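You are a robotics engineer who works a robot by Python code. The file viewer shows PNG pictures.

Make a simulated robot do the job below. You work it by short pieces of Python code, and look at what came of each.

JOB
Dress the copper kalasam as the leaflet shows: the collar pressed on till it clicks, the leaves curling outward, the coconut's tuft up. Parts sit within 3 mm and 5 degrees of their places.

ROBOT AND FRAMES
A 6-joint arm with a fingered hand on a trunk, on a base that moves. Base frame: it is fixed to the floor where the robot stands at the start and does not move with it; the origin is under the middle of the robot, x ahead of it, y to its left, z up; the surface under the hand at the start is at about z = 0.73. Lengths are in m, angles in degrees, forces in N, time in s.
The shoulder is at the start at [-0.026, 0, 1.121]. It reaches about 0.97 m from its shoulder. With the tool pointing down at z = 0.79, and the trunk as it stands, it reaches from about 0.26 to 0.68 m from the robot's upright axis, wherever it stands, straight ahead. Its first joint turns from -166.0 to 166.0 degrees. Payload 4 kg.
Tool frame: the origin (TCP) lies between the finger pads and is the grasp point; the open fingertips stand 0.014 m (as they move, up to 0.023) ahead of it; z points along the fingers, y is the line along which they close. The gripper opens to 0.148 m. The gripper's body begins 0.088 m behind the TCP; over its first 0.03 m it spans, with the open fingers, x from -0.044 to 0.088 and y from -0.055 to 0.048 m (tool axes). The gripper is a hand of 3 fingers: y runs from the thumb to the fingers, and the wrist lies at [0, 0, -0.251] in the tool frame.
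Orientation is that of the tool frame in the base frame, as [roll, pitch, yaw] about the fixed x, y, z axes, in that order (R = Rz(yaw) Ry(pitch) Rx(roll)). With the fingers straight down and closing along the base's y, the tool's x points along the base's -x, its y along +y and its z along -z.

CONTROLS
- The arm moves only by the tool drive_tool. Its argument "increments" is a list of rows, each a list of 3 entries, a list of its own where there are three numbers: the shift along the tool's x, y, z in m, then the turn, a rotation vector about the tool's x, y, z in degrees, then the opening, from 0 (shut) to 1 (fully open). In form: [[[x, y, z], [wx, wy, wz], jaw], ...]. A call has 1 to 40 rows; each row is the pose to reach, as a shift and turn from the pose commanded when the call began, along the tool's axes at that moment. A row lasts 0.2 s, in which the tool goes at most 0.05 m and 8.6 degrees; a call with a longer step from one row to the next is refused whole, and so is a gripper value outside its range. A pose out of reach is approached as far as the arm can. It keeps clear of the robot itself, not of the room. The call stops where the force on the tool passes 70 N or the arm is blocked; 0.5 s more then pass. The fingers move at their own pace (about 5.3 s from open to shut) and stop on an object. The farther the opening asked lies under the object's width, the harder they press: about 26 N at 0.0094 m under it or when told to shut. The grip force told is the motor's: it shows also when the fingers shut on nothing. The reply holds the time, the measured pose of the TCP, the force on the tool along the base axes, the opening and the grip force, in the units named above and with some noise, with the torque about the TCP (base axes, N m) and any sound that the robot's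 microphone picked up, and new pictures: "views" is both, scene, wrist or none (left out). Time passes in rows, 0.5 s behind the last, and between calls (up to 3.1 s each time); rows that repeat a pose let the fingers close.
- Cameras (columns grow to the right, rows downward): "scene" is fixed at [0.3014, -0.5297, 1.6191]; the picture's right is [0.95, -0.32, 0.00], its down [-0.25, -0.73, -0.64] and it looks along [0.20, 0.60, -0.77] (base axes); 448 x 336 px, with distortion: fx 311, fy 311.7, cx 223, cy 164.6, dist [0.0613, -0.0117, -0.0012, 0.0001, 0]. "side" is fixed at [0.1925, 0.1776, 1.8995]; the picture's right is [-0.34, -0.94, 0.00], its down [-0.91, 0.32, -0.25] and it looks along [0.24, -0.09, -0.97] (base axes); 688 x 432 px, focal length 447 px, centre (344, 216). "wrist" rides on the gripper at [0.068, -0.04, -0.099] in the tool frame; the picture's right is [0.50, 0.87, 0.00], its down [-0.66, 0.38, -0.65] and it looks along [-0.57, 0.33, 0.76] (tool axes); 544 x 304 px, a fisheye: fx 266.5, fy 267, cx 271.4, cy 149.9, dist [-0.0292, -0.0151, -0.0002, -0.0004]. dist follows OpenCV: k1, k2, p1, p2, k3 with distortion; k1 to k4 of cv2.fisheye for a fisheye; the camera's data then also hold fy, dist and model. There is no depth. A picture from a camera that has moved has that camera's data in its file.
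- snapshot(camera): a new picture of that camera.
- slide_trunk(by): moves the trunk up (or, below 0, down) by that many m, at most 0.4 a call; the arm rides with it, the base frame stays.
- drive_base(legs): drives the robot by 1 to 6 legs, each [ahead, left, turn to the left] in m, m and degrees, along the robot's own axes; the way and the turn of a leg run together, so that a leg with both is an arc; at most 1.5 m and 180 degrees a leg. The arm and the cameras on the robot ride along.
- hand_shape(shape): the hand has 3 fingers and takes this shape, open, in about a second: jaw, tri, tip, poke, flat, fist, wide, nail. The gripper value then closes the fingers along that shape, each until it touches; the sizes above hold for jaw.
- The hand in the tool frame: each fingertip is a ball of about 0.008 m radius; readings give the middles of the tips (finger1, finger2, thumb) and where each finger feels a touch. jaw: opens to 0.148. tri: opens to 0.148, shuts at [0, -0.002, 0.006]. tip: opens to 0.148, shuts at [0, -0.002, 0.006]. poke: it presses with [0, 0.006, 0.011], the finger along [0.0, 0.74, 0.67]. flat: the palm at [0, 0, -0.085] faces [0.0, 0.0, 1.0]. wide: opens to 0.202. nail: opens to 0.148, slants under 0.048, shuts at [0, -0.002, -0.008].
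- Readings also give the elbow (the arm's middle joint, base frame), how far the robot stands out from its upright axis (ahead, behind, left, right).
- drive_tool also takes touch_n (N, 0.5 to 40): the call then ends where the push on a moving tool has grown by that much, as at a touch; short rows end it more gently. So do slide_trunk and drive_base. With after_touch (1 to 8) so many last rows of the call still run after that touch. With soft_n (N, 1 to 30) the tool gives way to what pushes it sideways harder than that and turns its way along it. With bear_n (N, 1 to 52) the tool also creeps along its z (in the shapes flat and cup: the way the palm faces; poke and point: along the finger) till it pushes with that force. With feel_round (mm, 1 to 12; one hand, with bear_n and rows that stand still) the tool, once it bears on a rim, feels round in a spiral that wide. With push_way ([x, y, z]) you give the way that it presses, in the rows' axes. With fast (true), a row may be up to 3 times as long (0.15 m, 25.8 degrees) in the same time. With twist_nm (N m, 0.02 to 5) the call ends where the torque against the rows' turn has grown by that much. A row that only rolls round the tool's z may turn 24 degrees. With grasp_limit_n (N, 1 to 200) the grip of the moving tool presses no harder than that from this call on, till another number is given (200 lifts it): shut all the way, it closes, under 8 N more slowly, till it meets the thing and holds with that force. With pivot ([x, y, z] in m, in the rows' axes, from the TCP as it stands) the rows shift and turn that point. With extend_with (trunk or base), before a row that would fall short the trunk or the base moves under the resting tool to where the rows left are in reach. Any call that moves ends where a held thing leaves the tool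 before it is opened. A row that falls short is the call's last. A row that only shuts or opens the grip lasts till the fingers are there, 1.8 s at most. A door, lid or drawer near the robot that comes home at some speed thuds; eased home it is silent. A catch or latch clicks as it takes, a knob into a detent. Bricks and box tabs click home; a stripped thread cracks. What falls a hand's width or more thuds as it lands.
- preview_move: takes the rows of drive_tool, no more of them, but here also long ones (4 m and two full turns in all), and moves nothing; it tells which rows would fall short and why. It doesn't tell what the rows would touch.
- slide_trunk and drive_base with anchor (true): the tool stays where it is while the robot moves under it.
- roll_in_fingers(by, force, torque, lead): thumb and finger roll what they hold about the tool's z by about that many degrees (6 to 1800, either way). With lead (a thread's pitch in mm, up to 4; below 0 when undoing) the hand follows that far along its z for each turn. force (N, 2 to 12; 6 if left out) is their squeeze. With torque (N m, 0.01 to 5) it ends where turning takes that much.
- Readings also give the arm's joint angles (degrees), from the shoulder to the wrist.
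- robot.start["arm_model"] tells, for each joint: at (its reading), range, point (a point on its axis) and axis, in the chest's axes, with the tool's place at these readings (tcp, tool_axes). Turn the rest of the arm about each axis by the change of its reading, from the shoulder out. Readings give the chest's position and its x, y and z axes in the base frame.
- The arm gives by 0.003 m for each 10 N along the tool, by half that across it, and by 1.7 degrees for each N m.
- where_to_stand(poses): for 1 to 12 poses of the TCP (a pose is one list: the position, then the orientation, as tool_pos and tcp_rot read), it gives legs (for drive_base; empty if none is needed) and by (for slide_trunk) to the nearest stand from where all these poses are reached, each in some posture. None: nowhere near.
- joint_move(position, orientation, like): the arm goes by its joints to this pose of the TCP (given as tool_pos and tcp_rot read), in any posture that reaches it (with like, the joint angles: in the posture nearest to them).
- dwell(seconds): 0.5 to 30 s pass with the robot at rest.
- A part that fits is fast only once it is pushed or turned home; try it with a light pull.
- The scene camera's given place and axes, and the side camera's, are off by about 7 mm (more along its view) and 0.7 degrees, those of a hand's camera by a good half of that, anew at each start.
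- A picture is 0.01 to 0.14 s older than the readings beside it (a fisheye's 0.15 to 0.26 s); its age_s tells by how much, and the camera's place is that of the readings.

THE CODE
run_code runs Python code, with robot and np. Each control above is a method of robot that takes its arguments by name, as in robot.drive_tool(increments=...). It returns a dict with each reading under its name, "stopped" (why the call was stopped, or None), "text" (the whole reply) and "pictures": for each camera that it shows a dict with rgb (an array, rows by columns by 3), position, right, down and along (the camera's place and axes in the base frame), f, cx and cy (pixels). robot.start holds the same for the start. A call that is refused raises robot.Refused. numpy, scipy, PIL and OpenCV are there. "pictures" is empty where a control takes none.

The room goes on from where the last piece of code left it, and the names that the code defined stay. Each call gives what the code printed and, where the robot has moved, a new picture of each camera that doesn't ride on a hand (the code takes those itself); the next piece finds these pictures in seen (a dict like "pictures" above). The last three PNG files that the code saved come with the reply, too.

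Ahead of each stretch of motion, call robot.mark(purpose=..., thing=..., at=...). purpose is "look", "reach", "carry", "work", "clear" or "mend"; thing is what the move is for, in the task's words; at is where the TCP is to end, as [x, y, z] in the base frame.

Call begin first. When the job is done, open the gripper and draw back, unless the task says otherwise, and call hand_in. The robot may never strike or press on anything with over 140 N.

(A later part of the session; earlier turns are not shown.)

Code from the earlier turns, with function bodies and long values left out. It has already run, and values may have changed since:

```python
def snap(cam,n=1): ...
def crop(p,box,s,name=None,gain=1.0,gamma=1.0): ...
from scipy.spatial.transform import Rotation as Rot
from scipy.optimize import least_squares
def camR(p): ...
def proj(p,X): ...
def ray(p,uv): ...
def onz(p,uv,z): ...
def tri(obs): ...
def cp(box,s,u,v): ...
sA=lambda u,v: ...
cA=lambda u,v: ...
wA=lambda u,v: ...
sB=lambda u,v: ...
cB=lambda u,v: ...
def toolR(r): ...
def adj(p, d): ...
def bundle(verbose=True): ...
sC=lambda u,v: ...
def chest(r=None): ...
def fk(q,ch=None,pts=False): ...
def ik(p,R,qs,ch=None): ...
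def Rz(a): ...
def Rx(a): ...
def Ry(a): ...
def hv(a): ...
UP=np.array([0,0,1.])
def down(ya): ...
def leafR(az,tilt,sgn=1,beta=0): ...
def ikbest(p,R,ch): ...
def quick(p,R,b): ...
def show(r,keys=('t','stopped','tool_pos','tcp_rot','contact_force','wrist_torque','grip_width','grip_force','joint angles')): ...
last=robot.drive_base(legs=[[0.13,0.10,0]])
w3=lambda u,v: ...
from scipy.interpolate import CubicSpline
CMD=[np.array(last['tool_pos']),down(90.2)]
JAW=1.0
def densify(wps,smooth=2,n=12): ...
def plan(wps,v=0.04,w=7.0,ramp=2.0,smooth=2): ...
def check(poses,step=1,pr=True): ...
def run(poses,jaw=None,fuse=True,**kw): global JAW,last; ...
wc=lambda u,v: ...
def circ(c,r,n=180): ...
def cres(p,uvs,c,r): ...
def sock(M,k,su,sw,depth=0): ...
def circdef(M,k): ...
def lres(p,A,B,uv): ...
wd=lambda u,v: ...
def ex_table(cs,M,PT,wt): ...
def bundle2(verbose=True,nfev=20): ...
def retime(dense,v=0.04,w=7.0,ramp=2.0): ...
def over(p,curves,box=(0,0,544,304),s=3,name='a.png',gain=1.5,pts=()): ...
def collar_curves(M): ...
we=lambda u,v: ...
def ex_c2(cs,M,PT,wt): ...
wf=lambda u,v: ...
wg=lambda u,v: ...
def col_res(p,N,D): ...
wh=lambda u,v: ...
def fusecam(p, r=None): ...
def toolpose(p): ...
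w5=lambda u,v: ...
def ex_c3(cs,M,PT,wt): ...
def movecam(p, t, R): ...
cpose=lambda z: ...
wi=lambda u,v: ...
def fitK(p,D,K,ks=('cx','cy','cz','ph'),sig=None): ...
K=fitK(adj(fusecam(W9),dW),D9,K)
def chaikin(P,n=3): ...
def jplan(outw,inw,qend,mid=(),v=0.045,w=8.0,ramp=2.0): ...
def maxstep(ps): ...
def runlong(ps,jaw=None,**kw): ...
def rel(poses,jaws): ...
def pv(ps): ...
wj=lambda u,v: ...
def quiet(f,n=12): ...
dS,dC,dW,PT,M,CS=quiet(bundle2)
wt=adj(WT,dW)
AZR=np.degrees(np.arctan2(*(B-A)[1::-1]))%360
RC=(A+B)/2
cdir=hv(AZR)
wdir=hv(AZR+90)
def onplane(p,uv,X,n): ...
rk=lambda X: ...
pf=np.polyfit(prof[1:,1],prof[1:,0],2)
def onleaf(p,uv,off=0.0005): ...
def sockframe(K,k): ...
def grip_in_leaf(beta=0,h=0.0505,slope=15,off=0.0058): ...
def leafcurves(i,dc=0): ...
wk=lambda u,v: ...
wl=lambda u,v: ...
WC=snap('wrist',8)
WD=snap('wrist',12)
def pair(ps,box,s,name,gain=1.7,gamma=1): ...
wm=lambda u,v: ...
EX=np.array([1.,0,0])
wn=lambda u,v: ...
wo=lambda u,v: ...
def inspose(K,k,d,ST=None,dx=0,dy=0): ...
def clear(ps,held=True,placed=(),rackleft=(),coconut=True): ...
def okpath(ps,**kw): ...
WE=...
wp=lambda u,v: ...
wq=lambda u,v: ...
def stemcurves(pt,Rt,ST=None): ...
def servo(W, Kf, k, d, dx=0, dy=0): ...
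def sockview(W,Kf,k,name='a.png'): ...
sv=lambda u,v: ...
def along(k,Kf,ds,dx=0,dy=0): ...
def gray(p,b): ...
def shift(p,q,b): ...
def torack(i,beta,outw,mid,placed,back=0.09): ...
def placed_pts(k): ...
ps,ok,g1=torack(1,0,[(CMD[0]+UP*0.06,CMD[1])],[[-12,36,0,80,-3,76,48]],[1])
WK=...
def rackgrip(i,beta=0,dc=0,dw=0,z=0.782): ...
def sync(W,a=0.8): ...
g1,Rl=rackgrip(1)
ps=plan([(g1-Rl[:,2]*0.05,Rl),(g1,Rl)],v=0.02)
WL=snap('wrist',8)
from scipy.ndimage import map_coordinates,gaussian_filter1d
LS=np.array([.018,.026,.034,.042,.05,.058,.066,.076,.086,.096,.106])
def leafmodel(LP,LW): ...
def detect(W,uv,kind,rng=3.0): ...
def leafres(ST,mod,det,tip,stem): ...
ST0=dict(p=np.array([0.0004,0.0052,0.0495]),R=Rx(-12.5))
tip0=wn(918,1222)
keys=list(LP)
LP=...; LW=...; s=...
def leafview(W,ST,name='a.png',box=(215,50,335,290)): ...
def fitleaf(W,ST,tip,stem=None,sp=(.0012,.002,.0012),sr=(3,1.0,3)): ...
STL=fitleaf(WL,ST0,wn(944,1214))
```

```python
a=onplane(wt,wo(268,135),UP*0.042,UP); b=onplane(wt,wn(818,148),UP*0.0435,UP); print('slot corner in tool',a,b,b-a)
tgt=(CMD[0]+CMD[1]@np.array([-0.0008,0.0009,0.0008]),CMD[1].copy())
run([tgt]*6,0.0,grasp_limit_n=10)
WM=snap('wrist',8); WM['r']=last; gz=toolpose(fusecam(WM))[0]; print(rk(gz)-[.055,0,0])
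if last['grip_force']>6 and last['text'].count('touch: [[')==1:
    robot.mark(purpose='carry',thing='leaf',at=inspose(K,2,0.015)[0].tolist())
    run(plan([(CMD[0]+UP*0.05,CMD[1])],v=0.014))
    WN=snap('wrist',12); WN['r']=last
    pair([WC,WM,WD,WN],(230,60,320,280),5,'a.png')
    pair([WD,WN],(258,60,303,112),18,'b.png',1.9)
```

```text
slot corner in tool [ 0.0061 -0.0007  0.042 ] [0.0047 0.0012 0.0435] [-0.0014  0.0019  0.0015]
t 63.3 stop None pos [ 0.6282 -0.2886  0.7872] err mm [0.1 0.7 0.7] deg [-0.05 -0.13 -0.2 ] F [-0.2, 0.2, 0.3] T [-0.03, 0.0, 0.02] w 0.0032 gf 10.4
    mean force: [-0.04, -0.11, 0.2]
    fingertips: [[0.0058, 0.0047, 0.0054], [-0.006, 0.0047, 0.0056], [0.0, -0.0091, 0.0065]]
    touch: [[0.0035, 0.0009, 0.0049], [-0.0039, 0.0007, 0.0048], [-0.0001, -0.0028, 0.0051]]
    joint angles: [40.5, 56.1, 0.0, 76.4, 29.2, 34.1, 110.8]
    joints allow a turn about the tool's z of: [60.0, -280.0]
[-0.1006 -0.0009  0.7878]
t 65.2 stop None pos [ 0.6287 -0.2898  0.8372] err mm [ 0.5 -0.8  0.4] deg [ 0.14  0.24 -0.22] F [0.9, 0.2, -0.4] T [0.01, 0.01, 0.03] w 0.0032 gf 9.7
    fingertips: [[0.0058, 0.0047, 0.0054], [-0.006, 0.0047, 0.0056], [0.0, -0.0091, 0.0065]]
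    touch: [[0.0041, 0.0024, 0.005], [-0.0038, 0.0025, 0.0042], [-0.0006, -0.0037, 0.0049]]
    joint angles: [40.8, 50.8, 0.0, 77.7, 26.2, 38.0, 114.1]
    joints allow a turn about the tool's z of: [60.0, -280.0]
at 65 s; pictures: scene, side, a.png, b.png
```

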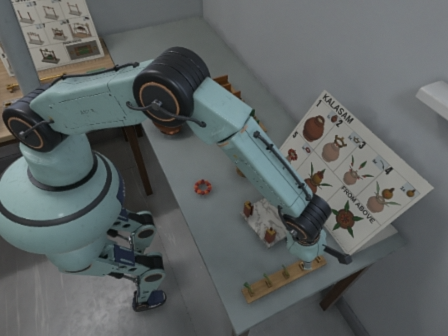

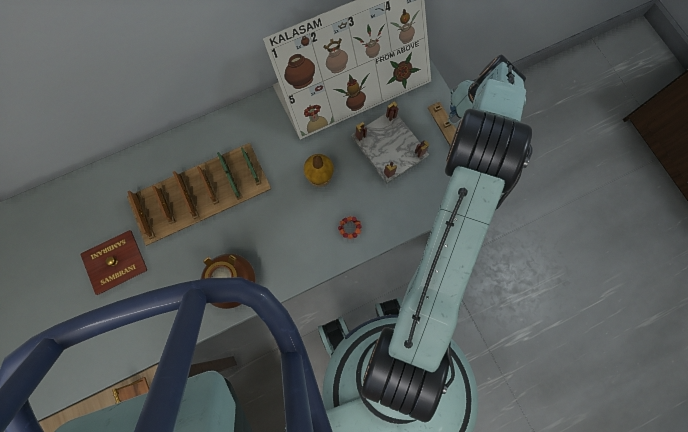

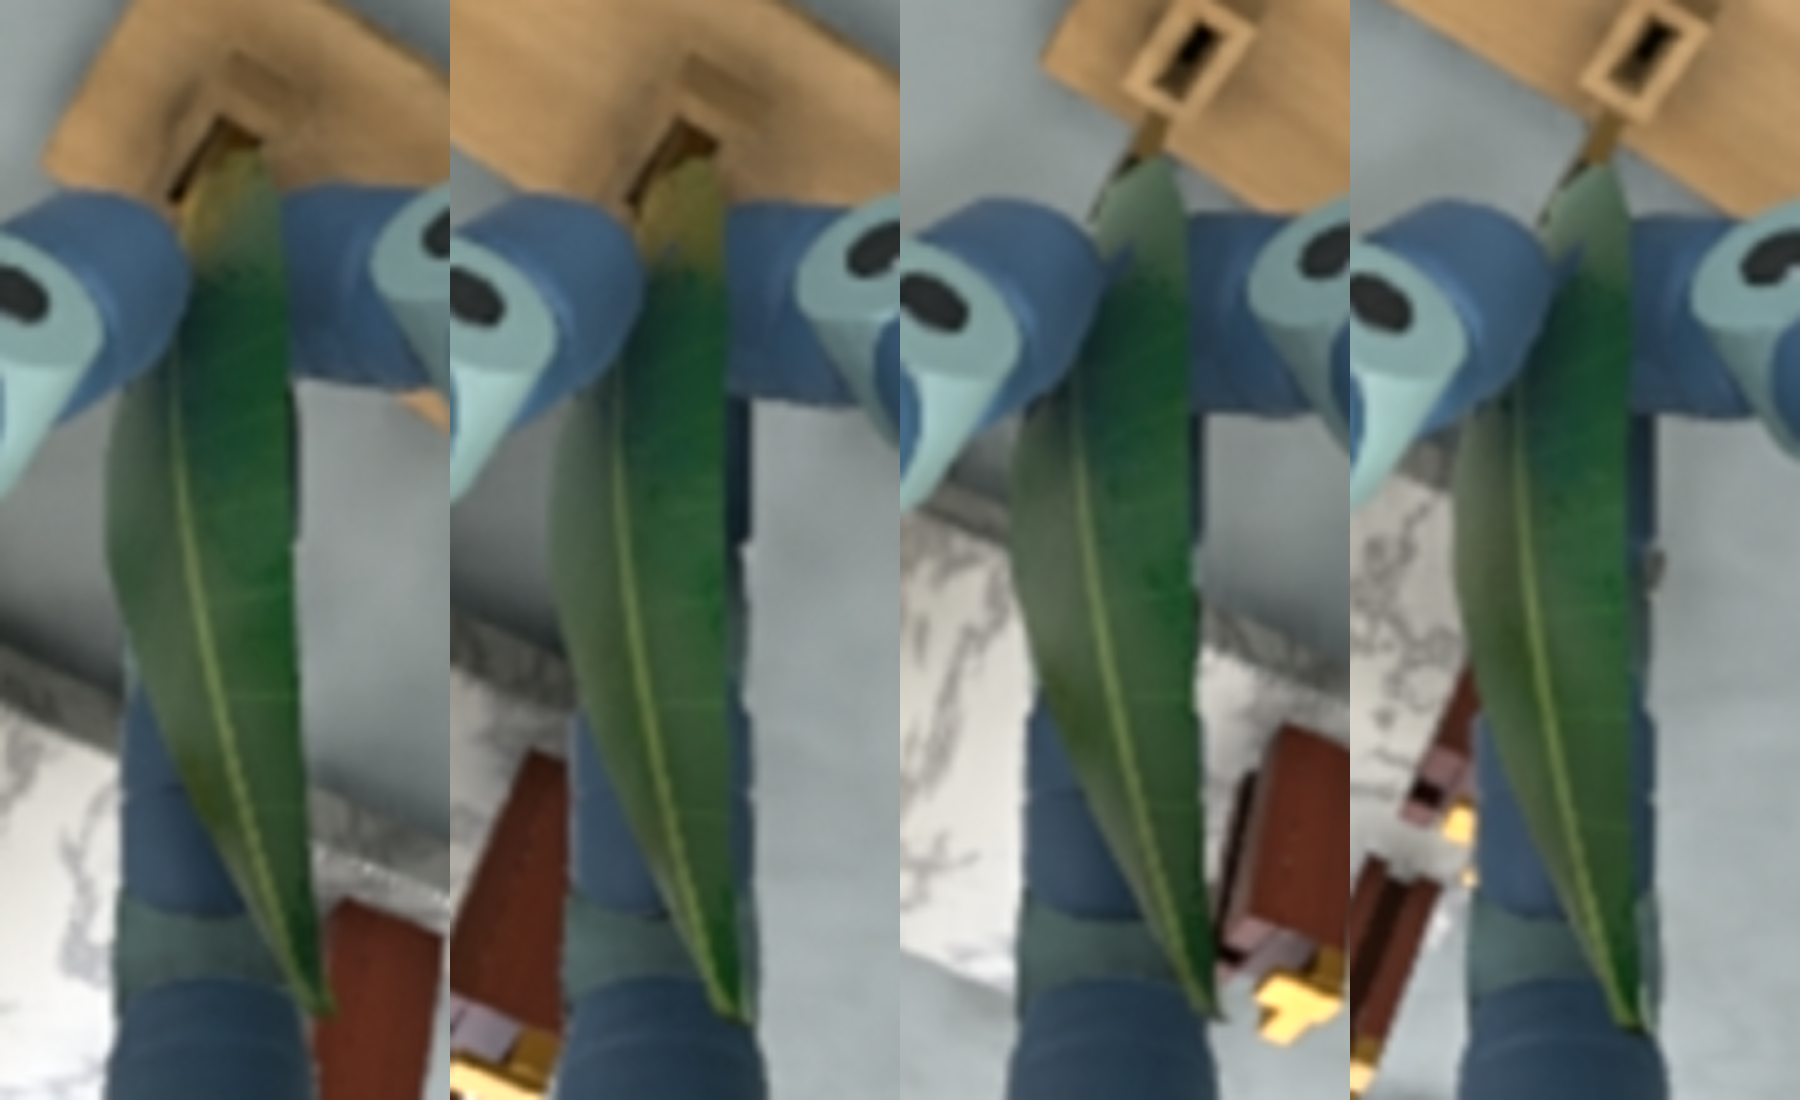

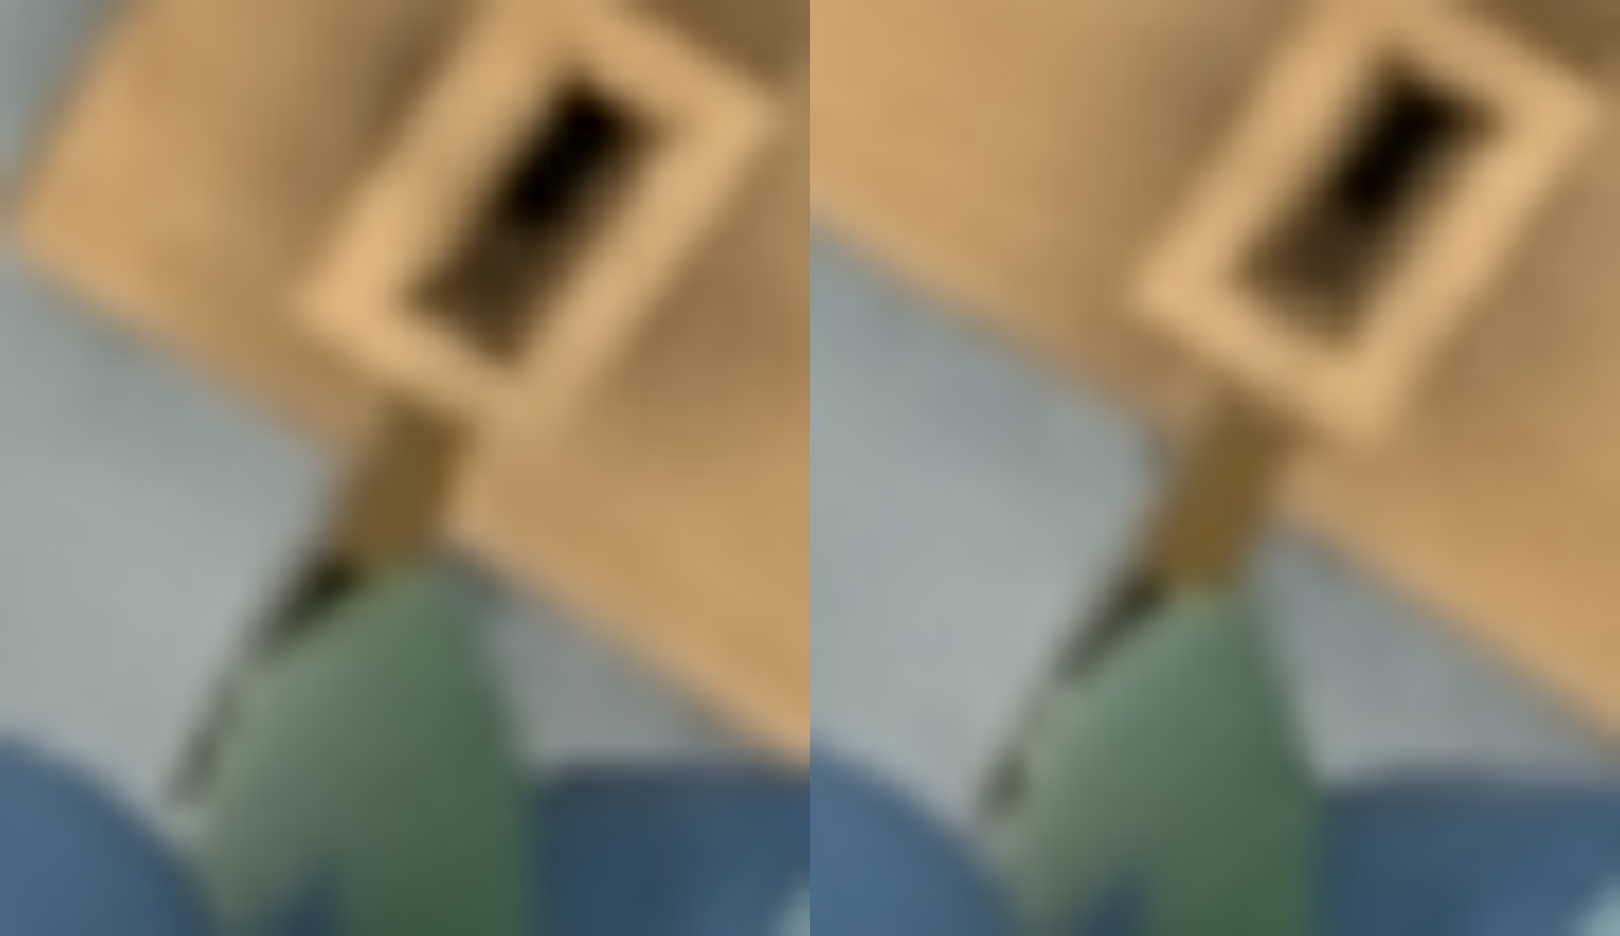

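```python
def stemfrom(uv,zend,ang,beta=0):
    R=Ry(-beta)@Rx(-ang); n=Ry(-beta)[:,2]
    X=onplane(wt,uv,n*(zend-0.0055)+[0,0,0.0055],n); return dict(p=X-R[:,0]*0.0049,R=R)
print(stemfrom(sv(434,408),0.0493,12.5)['p'])
STEM=stemfrom(sv(447,410),0.0500,14); print(STEM['p'])
def tosock(k,qe,mid,placed,rackleft,up=.04,d=-0.013):
    ps=jplan([(CMD[0]+UP*0.06,CMD[1]),(CMD[0]+UP*0.12,CMD[1])],[(inspose(K,k,-0.05)[0]+UP*up,inspose(K,k,0)[1]),inspose(K,k,d)],qe,mid=mid,w=8.2)
    return ps,okpath(ps,placed=placed,rackleft=rackleft)
ps,ok=tosock(2,[-86,38,0,129,-73,63,-12],[[-25,20,0,104,-12,52,47],[-65,22,0,112,-45,60,6]],[1],[2,3,4],up=.05)
print(len(ps),ok)
if len(ps)>40: print(robot.preview_move(increments=rel(ps[1::2]+[ps[-1]],[0]*(len(ps[1::2])+1)))['text'])
```

```text
[0.0003 0.0051 0.0493]
[0.0001 0.0057 0.05  ]
rows 48 max err 0.0 min margin 17.4 max dq [3. 5. 0. 2. 5. 4. 4.] end [-85.  37.   0. 130. -74.  62. -12.] min|q6| 39.0
{'leaflet': 0.145, 'coco': 0.049, 'collar': 0.003, 'leaf1': 0.046, 'rack2': 0.047, 'rack3': 0.093, 'rack4': 0.136, 'panels': 0.095}
[[0.63, -0.29, 0.84], [0.65, -0.22, 0.95], [0.67, -0.09, 0.95], [0.66, 0.03, 0.96], [0.63, 0.14, 0.97], [0.58, 0.23, 0.97], [0.53, 0.3, 0.98], [0.49, 0.35, 0.98], [0.44, 0.39, 0.99], [0.39, 0.42, 0.99], [0.34, 0.43, 0.99], [0.31, 0.43, 0.96]] [0.044 8.095]
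every row is in reach
fingertips at the last pose, as now bent (base frame): [[0.35, 0.428, 0.979], [0.359, 0.435, 0.982], [0.36, 0.421, 0.988]]
48 True
would fall short: row 21, 22, 23, 24, 25 (row 21: the arm would meet the robot's body; short by 0.004 m and 3.0 degrees; no clear posture reaches the last pose from here; it does with the base -0.071 m ahead and 0.071 to the left; it does with the tool turned by [-9.0, 2.0, -12.0] degrees about the base axes; with extend_with the robot looks for a place from which the rows are in reach)
fingertips at the last pose, as now bent (base frame): [[0.317, 0.417, 0.901], [0.32, 0.429, 0.9], [0.327, 0.42, 0.911]]
at 65 s; pictures: scene, side
```

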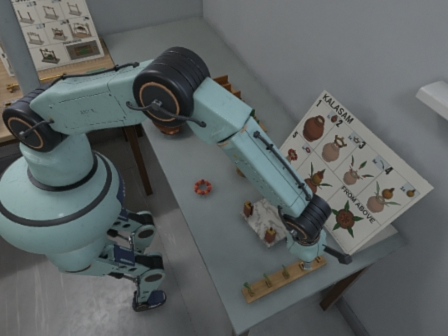

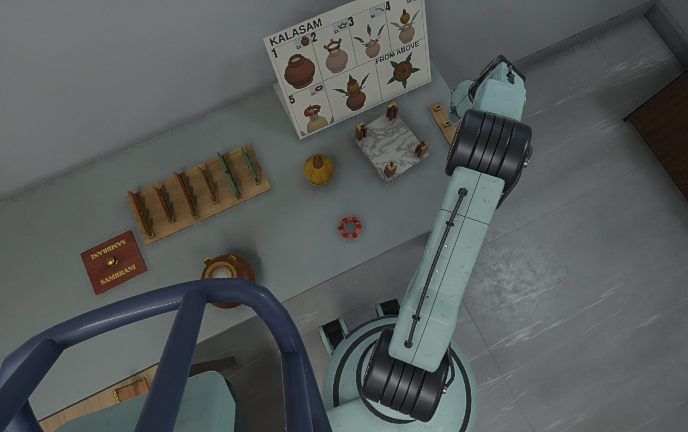

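```python
def pv(ps,extra=()):
    q=list(ps)+list(extra)
    if len(q)>40: q=list(ps[1::2])+[ps[-1]]+list(extra)
    t=robot.preview_move(increments=rel(q,[JAW]*len(q)))['text']; print(t.split('\n')[0]); return t.startswith('every row is in reach')
def after(k):
    p,R=inspose(K,k,0.016); return [(p,R),(p-R[:,2]*0.04,R),(p-R[:,2]*0.08,R)]
ps,ok=tosock(4,[-7,40,0,104,45,71,26],[],[1],[2,3,4],up=.04)
if ok and pv(ps,after(4)):
    robot.mark(purpose='carry',thing='leaf',at=inspose(K,4,0.015)[0].tolist())
    runlong(ps)
    WO=snap('wrist',12); WO['r']=last
    sockview(WO,K,4)
    over(adj(fusecam(WO),dW),collar_curves(K),(195,0,305,115),10,'b.png',1.8)
    pair([WN,WO],(230,60,320,280),5,'c.png')
```

```text
rows 22 max err 0.0 min margin 41.8 max dq [4. 4. 0. 2. 2. 4. 7.] end [ -8.  39.   0. 105.  45.  69.  27.] min|q6| 39.0
{'leaflet': 0.147, 'coco': 0.02, 'collar': 0.003, 'leaf1': 0.086, 'rack2': 0.047, 'rack3': 0.092, 'rack4': 0.136, 'panels': 0.085}
[[0.63, -0.29, 0.84], [0.64, -0.21, 0.94], [0.65, -0.04, 0.93], [0.61, 0.11, 0.94], [0.54, 0.25, 0.95], [0.47, 0.32, 0.91]] [0.044 7.974]
every row is in reach
every row is in reach
t 69.7 stop None pos [0.4711 0.3251 0.9061] err mm [ 0.6  0.  -2.2] deg [0.06 0.05 0.03] F [0.7, 0.1, -0.7] T [0.02, 0.02, 0.01] w 0.0032 gf 10.1
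    fingertips: [[0.0058, 0.0047, 0.0054], [-0.006, 0.0047, 0.0056], [-0.0003, -0.0084, 0.0068]]
    touch: [[0.0046, 0.0019, 0.0047], [-0.0039, 0.0015, 0.0049], [-0.0007, -0.0034, 0.0055]]
    joint angles: [-8.2, 39.6, 0.0, 104.3, 45.0, 69.0, 26.5]
    joints allow a turn about the tool's z of: [140.0, -200.0]
stem end in socket frame (by readings) [-0.0009  0.0015 -0.0112]
at 70 s; pictures: scene, side, a.png, b.png, c.png
```

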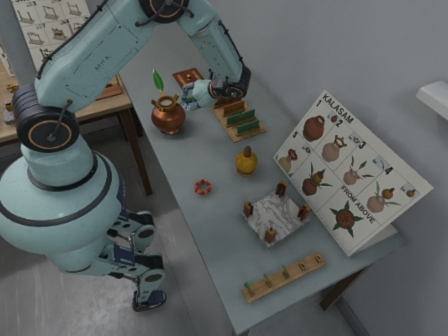

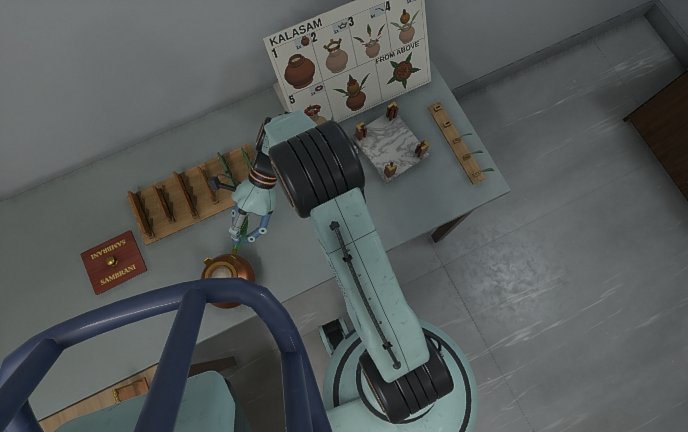

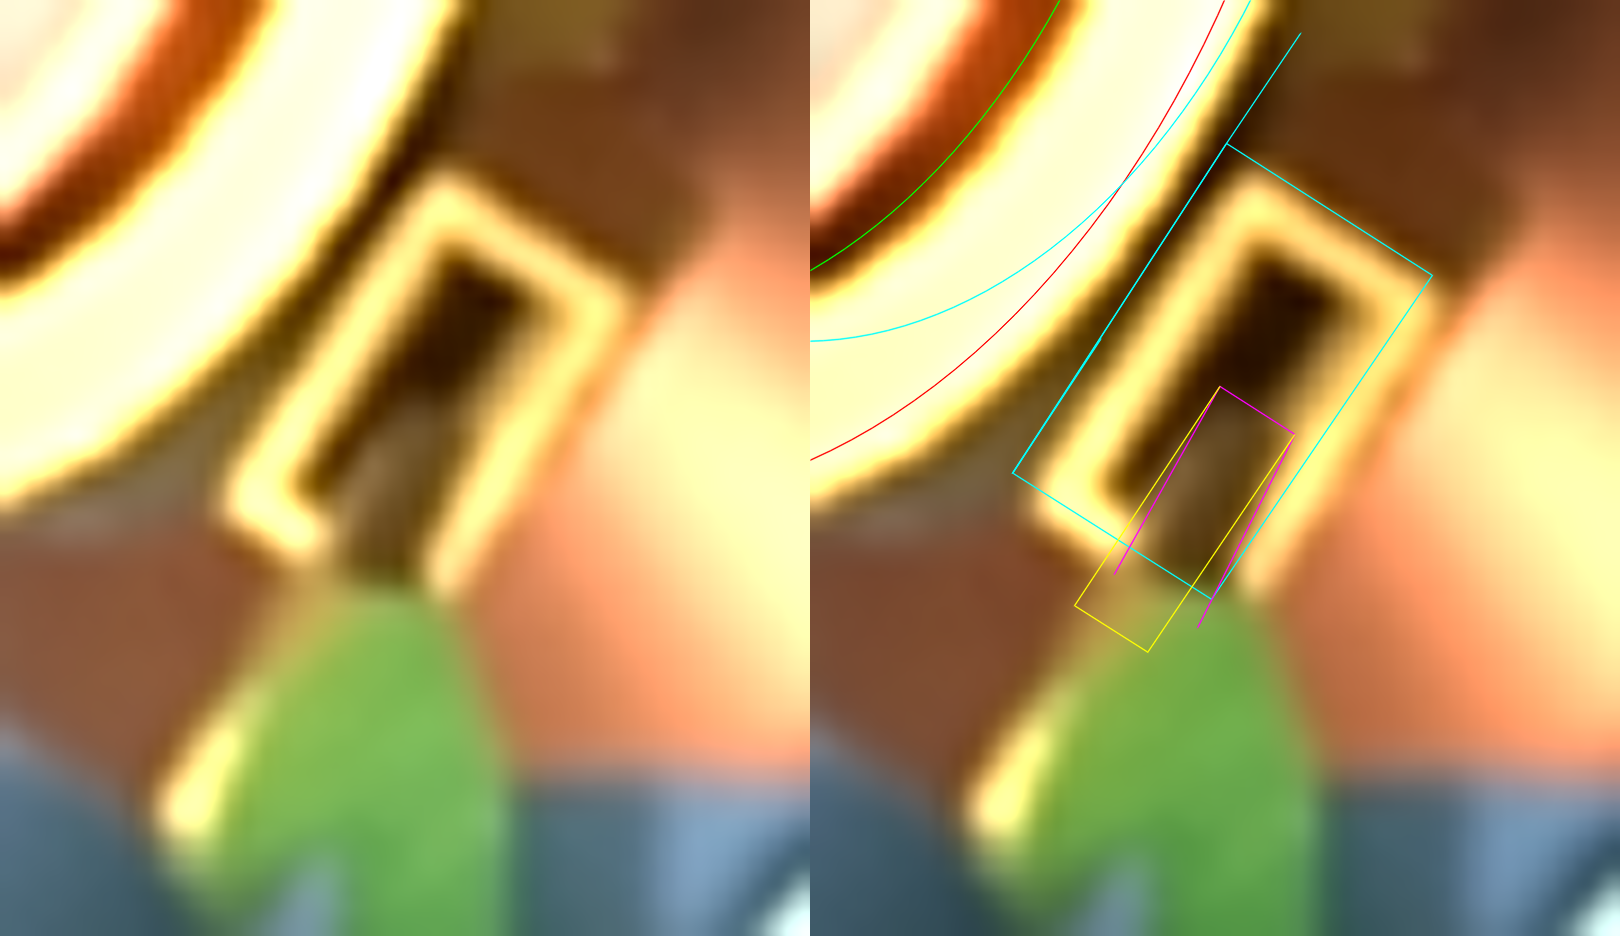

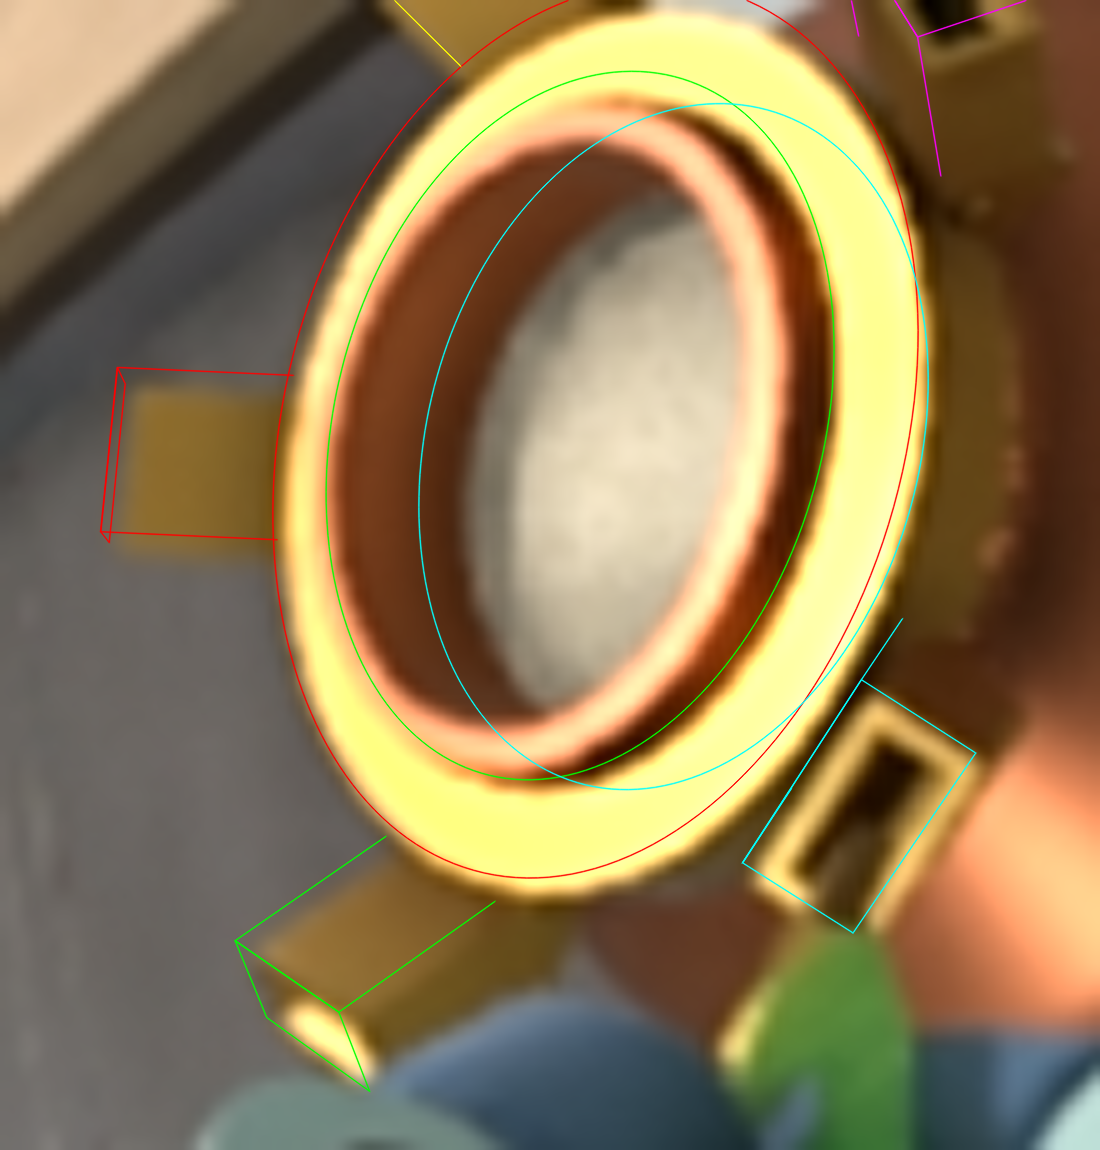

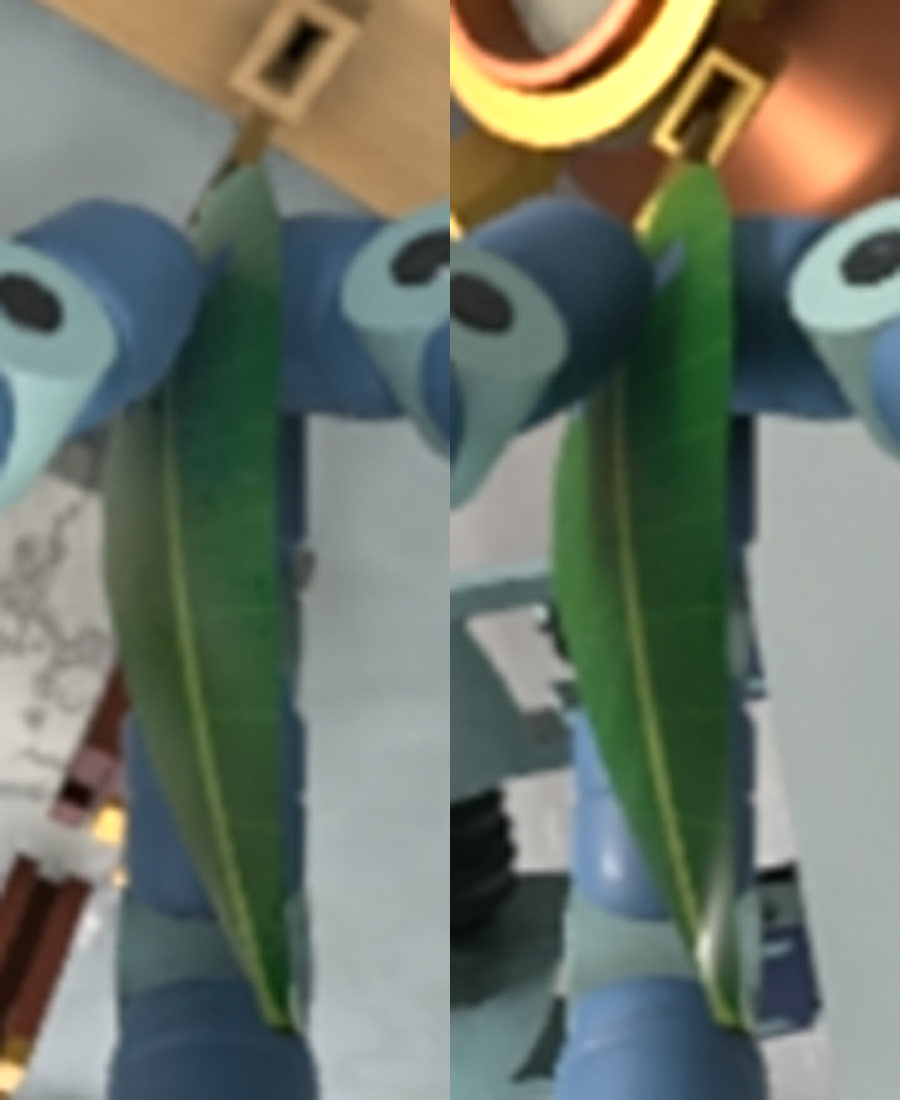

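```python
wb=lambda u,v:cp((195,0),10,u,v)
DO=dict(pts=[(4,-1,1,sv(444,168)),(4,1,1,sv(638,300)),(4,-1,-1,sv(220,508))]*2+[(2,-1,-1,wb(131,385)),(2,-1,1,wb(116,555)),(3,-1,-1,wb(252,951)),(0,-1,-1,wb(936,68))],
 ci=[('co',[wb(*q) for q in [(690,8),(925,360),(535,893),(283,540),(420,130),(790,742),(335,765),(865,125)]])])
KO=fitK(adj(fusecam(WO),dW),DO,K,sig=[.001,.001,.001,.3])
pt,Rt=toolpose(fusecam(WO)); o,Rs=sockframe(KO,4); print(Rs.T@(pt+Rt@STEM['p']-o))
run(plan([servo(WO,KO,4,-0.003)],v=0.005,ramp=1.2),fuse=False)
WP=snap('wrist',12); WP['r']=last
sockview(WP,KO,4)
S3=snap('side',12); crop(S3,(210,225,260,285),16,'b.png',1.6)
```

```text
{'cx': 0.4087, 'cy': 0.3977, 'cz': 0.8528, 'ph': 21.8805} rms 0.85 max 2.1
[ 0.0003  0.0002 -0.0128]
t 70.6 stop None pos [0.4669 0.3309 0.899 ] err mm [ 0.3  1.1 -0.9] deg [-0.08  0.18 -0.25] F [-0.8, -0.4, -0.5] T [-0.02, 0.01, 0.0] w 0.0032 gf 9.9
    fingertips: [[0.0058, 0.0047, 0.0054], [-0.006, 0.0047, 0.0056], [-0.0003, -0.0084, 0.0068]]
    touch: [[0.0044, 0.0019, 0.0052], [-0.0036, 0.0021, 0.0054], [-0.0003, -0.0029, 0.005]]
    joint angles: [-8.9, 40.1, 0.0, 104.9, 45.8, 67.8, 25.9]
    joints allow a turn about the tool's z of: [140.0, -190.0]
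stem end in socket frame (by readings) [ 0.0013 -0.0012 -0.0036]
at 71 s; pictures: scene, side, a.png, b.png
```

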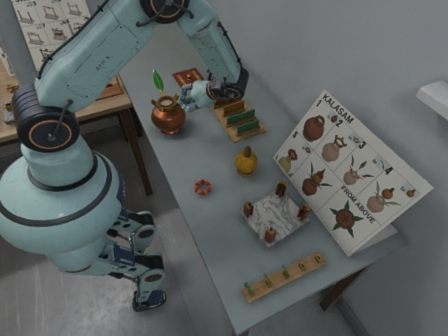

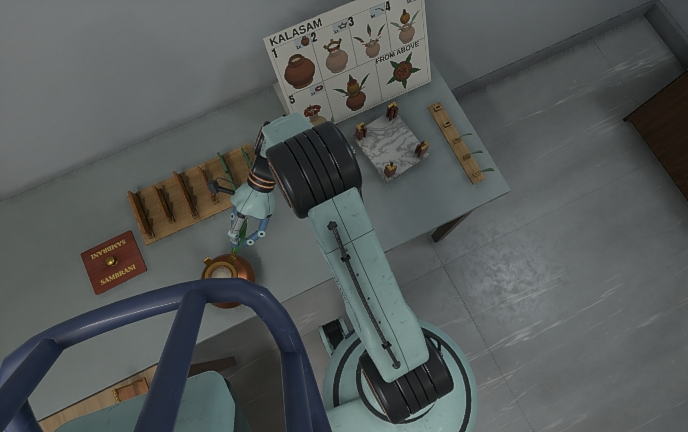

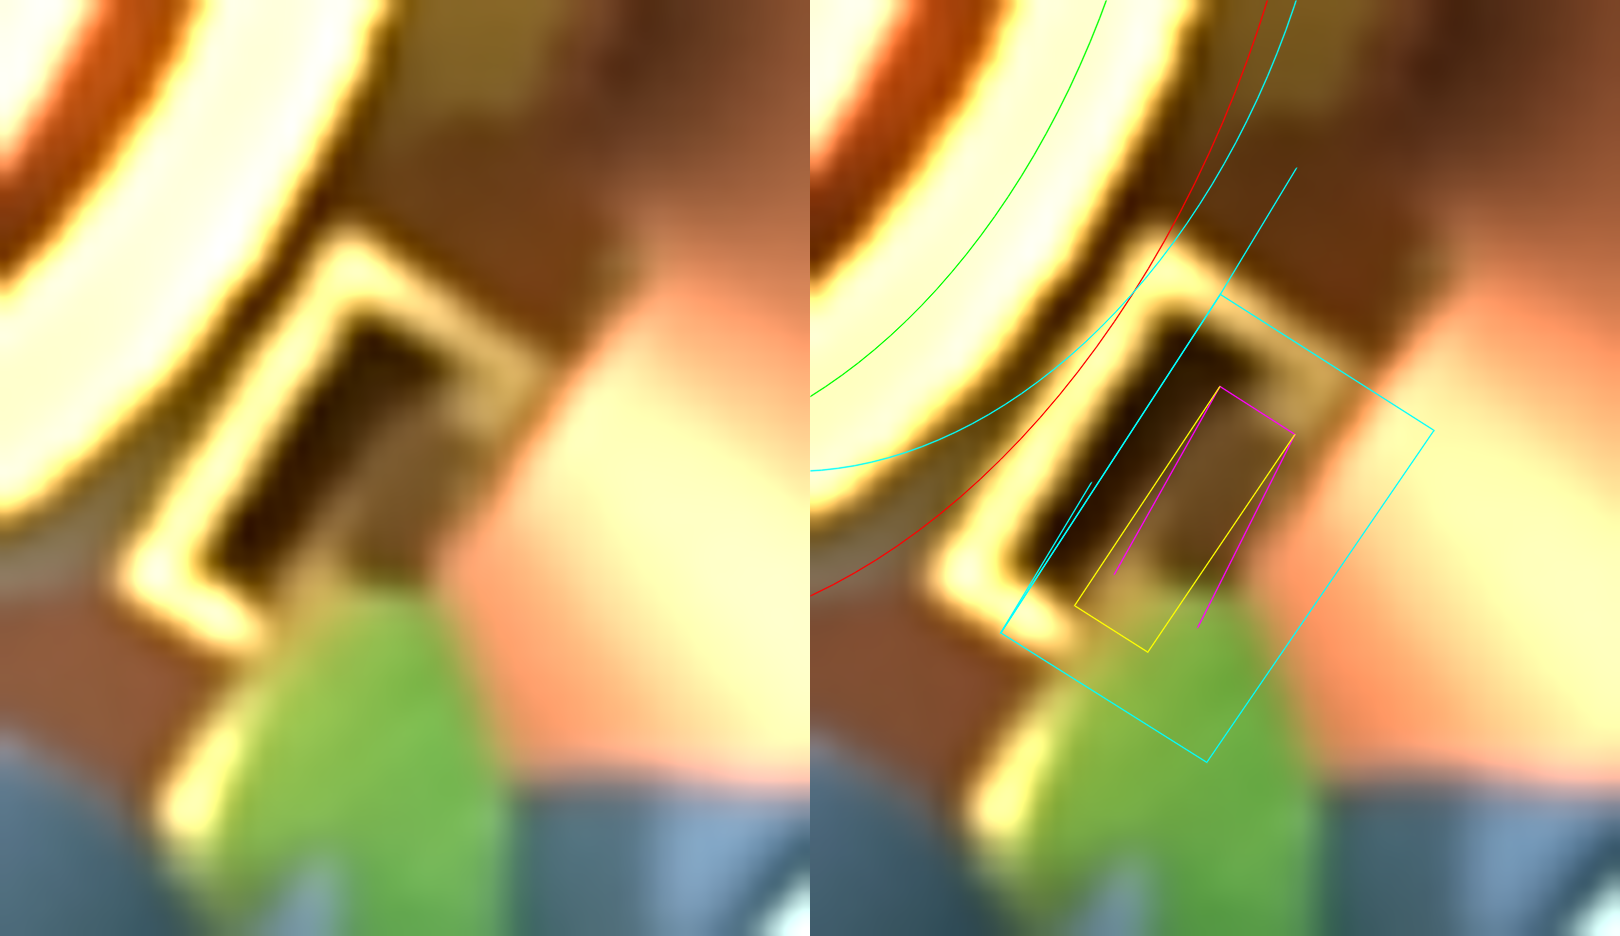

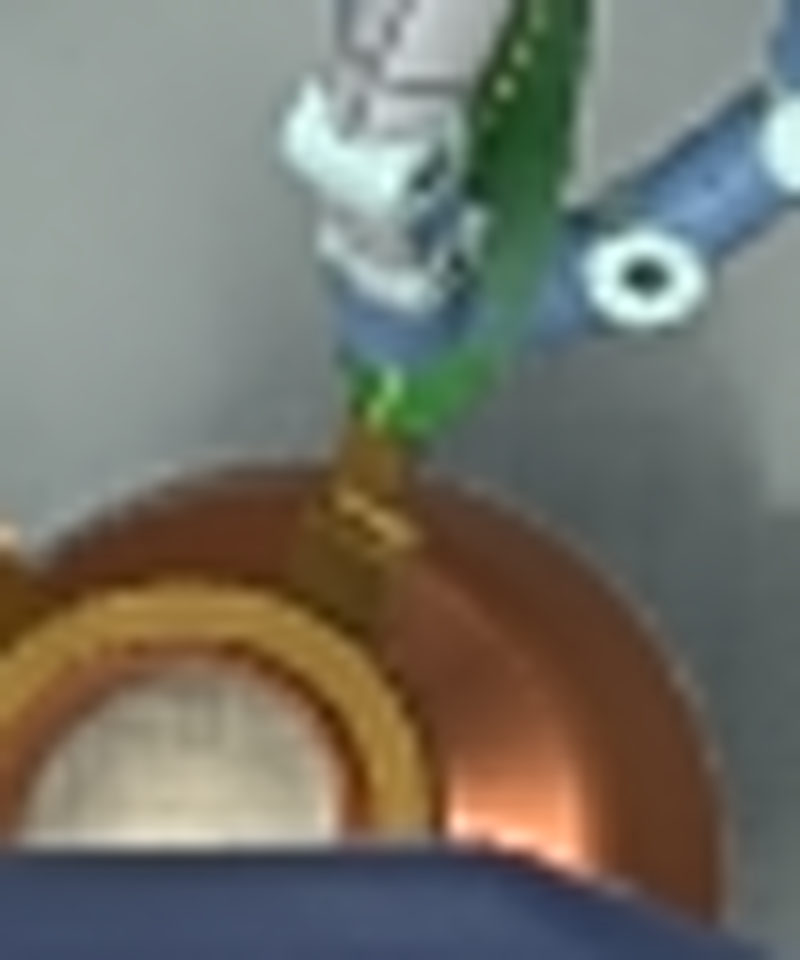

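```python
def mouthfit(c1,c2,c3,d0,sd=0.0007):
    # corners (-1,1),(1,1),(-1,-1) of the mouth; gives the stem's end in the socket's frame
    def f(x):
        X=[STEM['p']+STEM['R']@(np.array([b*K['hw'],a*K['ht'],0])-x) for a,b in [(-1,1),(1,1),(-1,-1)]]
        return np.r_[((proj(wt,X)-np.array([c1,c2,c3]))/.5).ravel(),(x[2]-d0)/sd]
    s=least_squares(f,[0,0,d0],x_scale=.001); print('stem end in socket frame (picture)',s.x,s.fun.round(1)); return s.x
print('leaf 1 before it went in:'); _S=STEM; STEM=dict(p=np.array([0.0,0.0063,0.0495]),R=Rx(-11.5)); mouthfit(sv(408,248),sv(618,382),sv(185,592),-.003); STEM=_S
e=mouthfit(sv(348,222),sv(562,358),sv(114,580),-.003)
run(along(4,K,[.0003,.0006,.0006],-e[0],-e[1]),fuse=False)
WP=snap('wrist',12); WP['r']=last
sockview(WP,K,4)
```

```text
leaf 1 before it went in:
stem end in socket frame (picture) [-0.0006  0.0004 -0.003 ] [-0.2  0.1  0.5  0.1 -0.3 -0.2 -0.1]
stem end in socket frame (picture) [ 0.0002  0.002  -0.0028] [-0.5  0.5 -0.4  0.7  1.  -1.3  0.3]
t 71.3 stop None pos [0.4653 0.3316 0.9013] err mm [0.1 0.5 0.7] deg [-0.08  0.18 -0.25] F [0.0, -0.4, 0.6] T [0.01, -0.02, -0.03] w 0.0032 gf 9.8
    fingertips: [[0.0058, 0.0047, 0.0054], [-0.006, 0.0047, 0.0056], [-0.0003, -0.0084, 0.0068]]
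    touch: [[0.0039, 0.0026, 0.0051], [-0.0039, 0.0016, 0.0051], [0.0002, -0.0032, 0.0045]]
    joint angles: [-9.1, 39.8, 0.0, 105.3, 45.9, 67.6, 25.9]
    joints allow a turn about the tool's z of: [140.0, -190.0]
stem end in socket frame (by readings) [-0.0006 -0.002  -0.002 ]
at 71 s; pictures: scene, side, a.png
```

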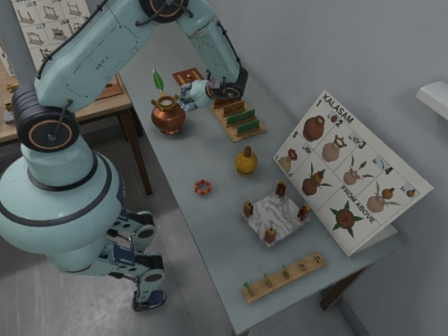

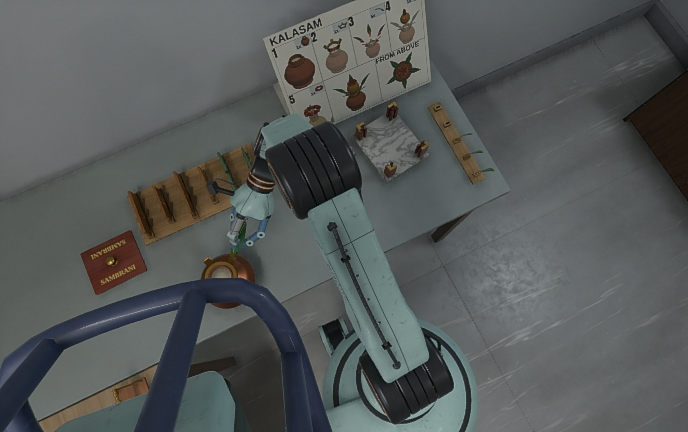

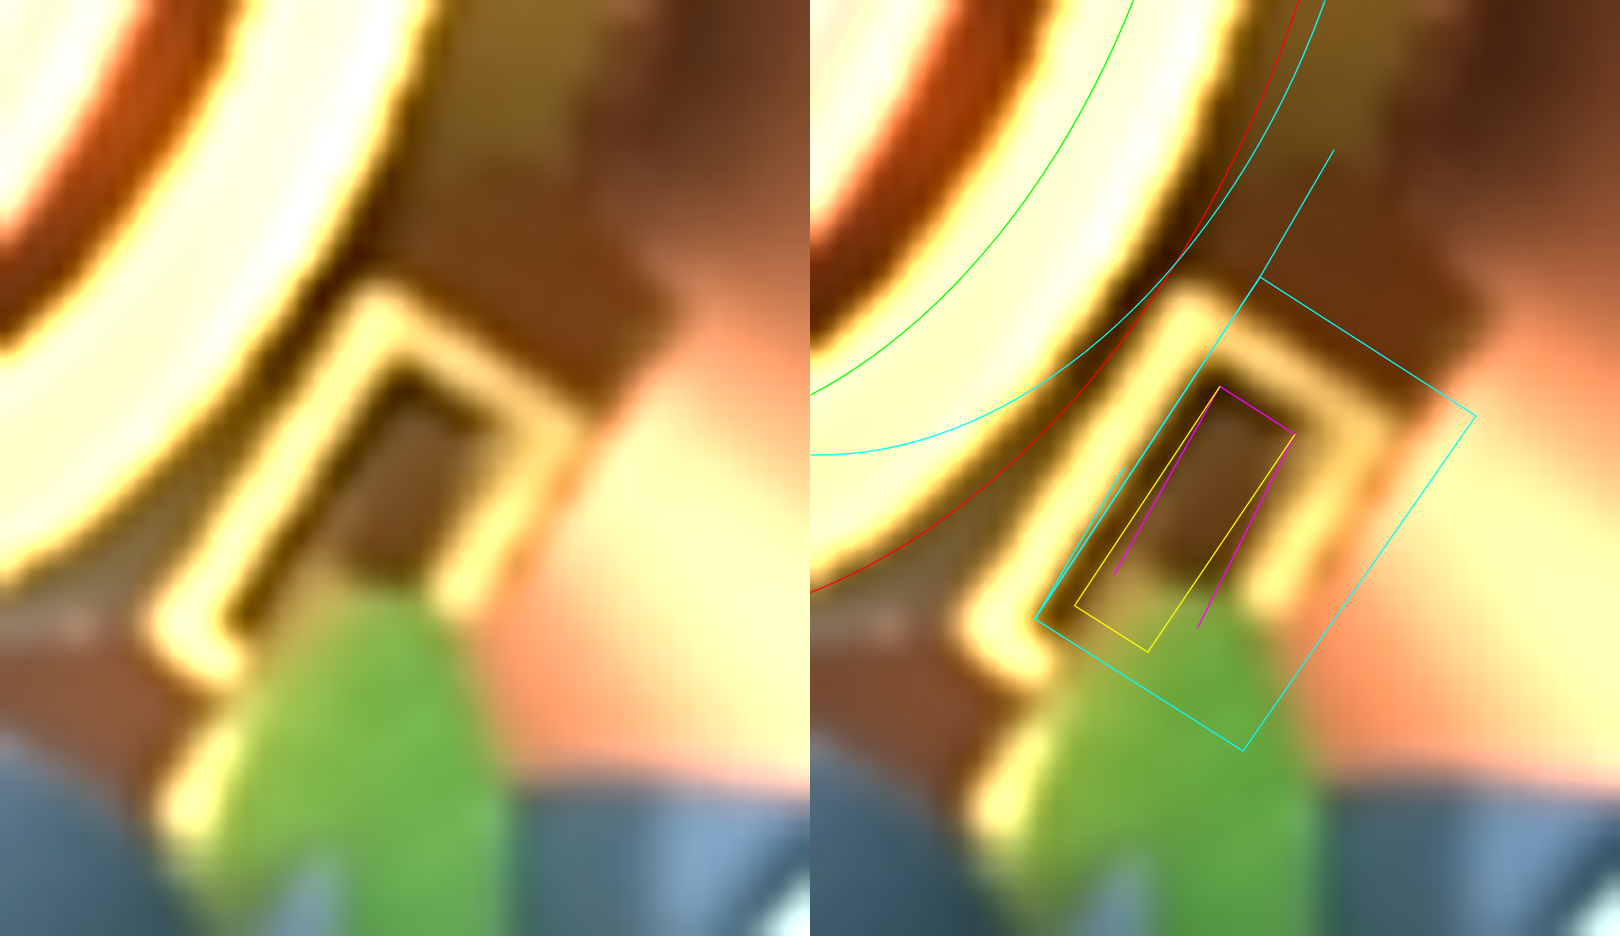

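```python
e=mouthfit(sv(378,280),sv(597,422),sv(145,636),-.0012)
run(along(4,K,[.001,.003,.005,.008,.011,.013,.0145,.016,.017,.018,.019],-0.0004,-e[1]*.7),touch_n=2.0,fuse=False)
WQ=snap('wrist',12); WQ['r']=last
sockview(WQ,K,4)
pair([WP,WQ],(230,40,320,280),4,'b.png',1.4)
```

```text
stem end in socket frame (picture) [ 0.0007 -0.     -0.001 ] [-0.3  0.6 -0.5  0.2  0.8 -0.9  0.3]
t 74.1 stop stopped in row 11: the force on the tool changed by as much as was asked; the commanded pose now lies on the row's line, as far along as the tool got pos [0.4581 0.34   0.887 ] err mm [0.7 0.2 1.4] deg [-0.02  0.1  -0.35] F [-0.2, -0.5, 0.0] T [-0.02, -0.02, 0.01] w 0.0033 gf 10.0
    fingertips: [[0.0058, 0.0047, 0.0054], [-0.006, 0.0047, 0.0056], [-0.0003, -0.0084, 0.0068]]
    touch: [[0.0025, 0.0021, 0.0062], [-0.0026, 0.0016, 0.0063], [-0.0001, -0.0035, 0.005]]
    joint angles: [-10.1, 41.1, 0.0, 106.2, 47.2, 65.8, 24.7]
    joints allow a turn about the tool's z of: [140.0, -190.0]
    stopped in row 11: the force on the tool changed by as much as was asked; the commanded pose now lies on the row's line, as far along as the tool got
stem end in socket frame (by readings) [-0.0006 -0.0021  0.0158]
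at 74 s; pictures: scene, side, a.png, b.png
```

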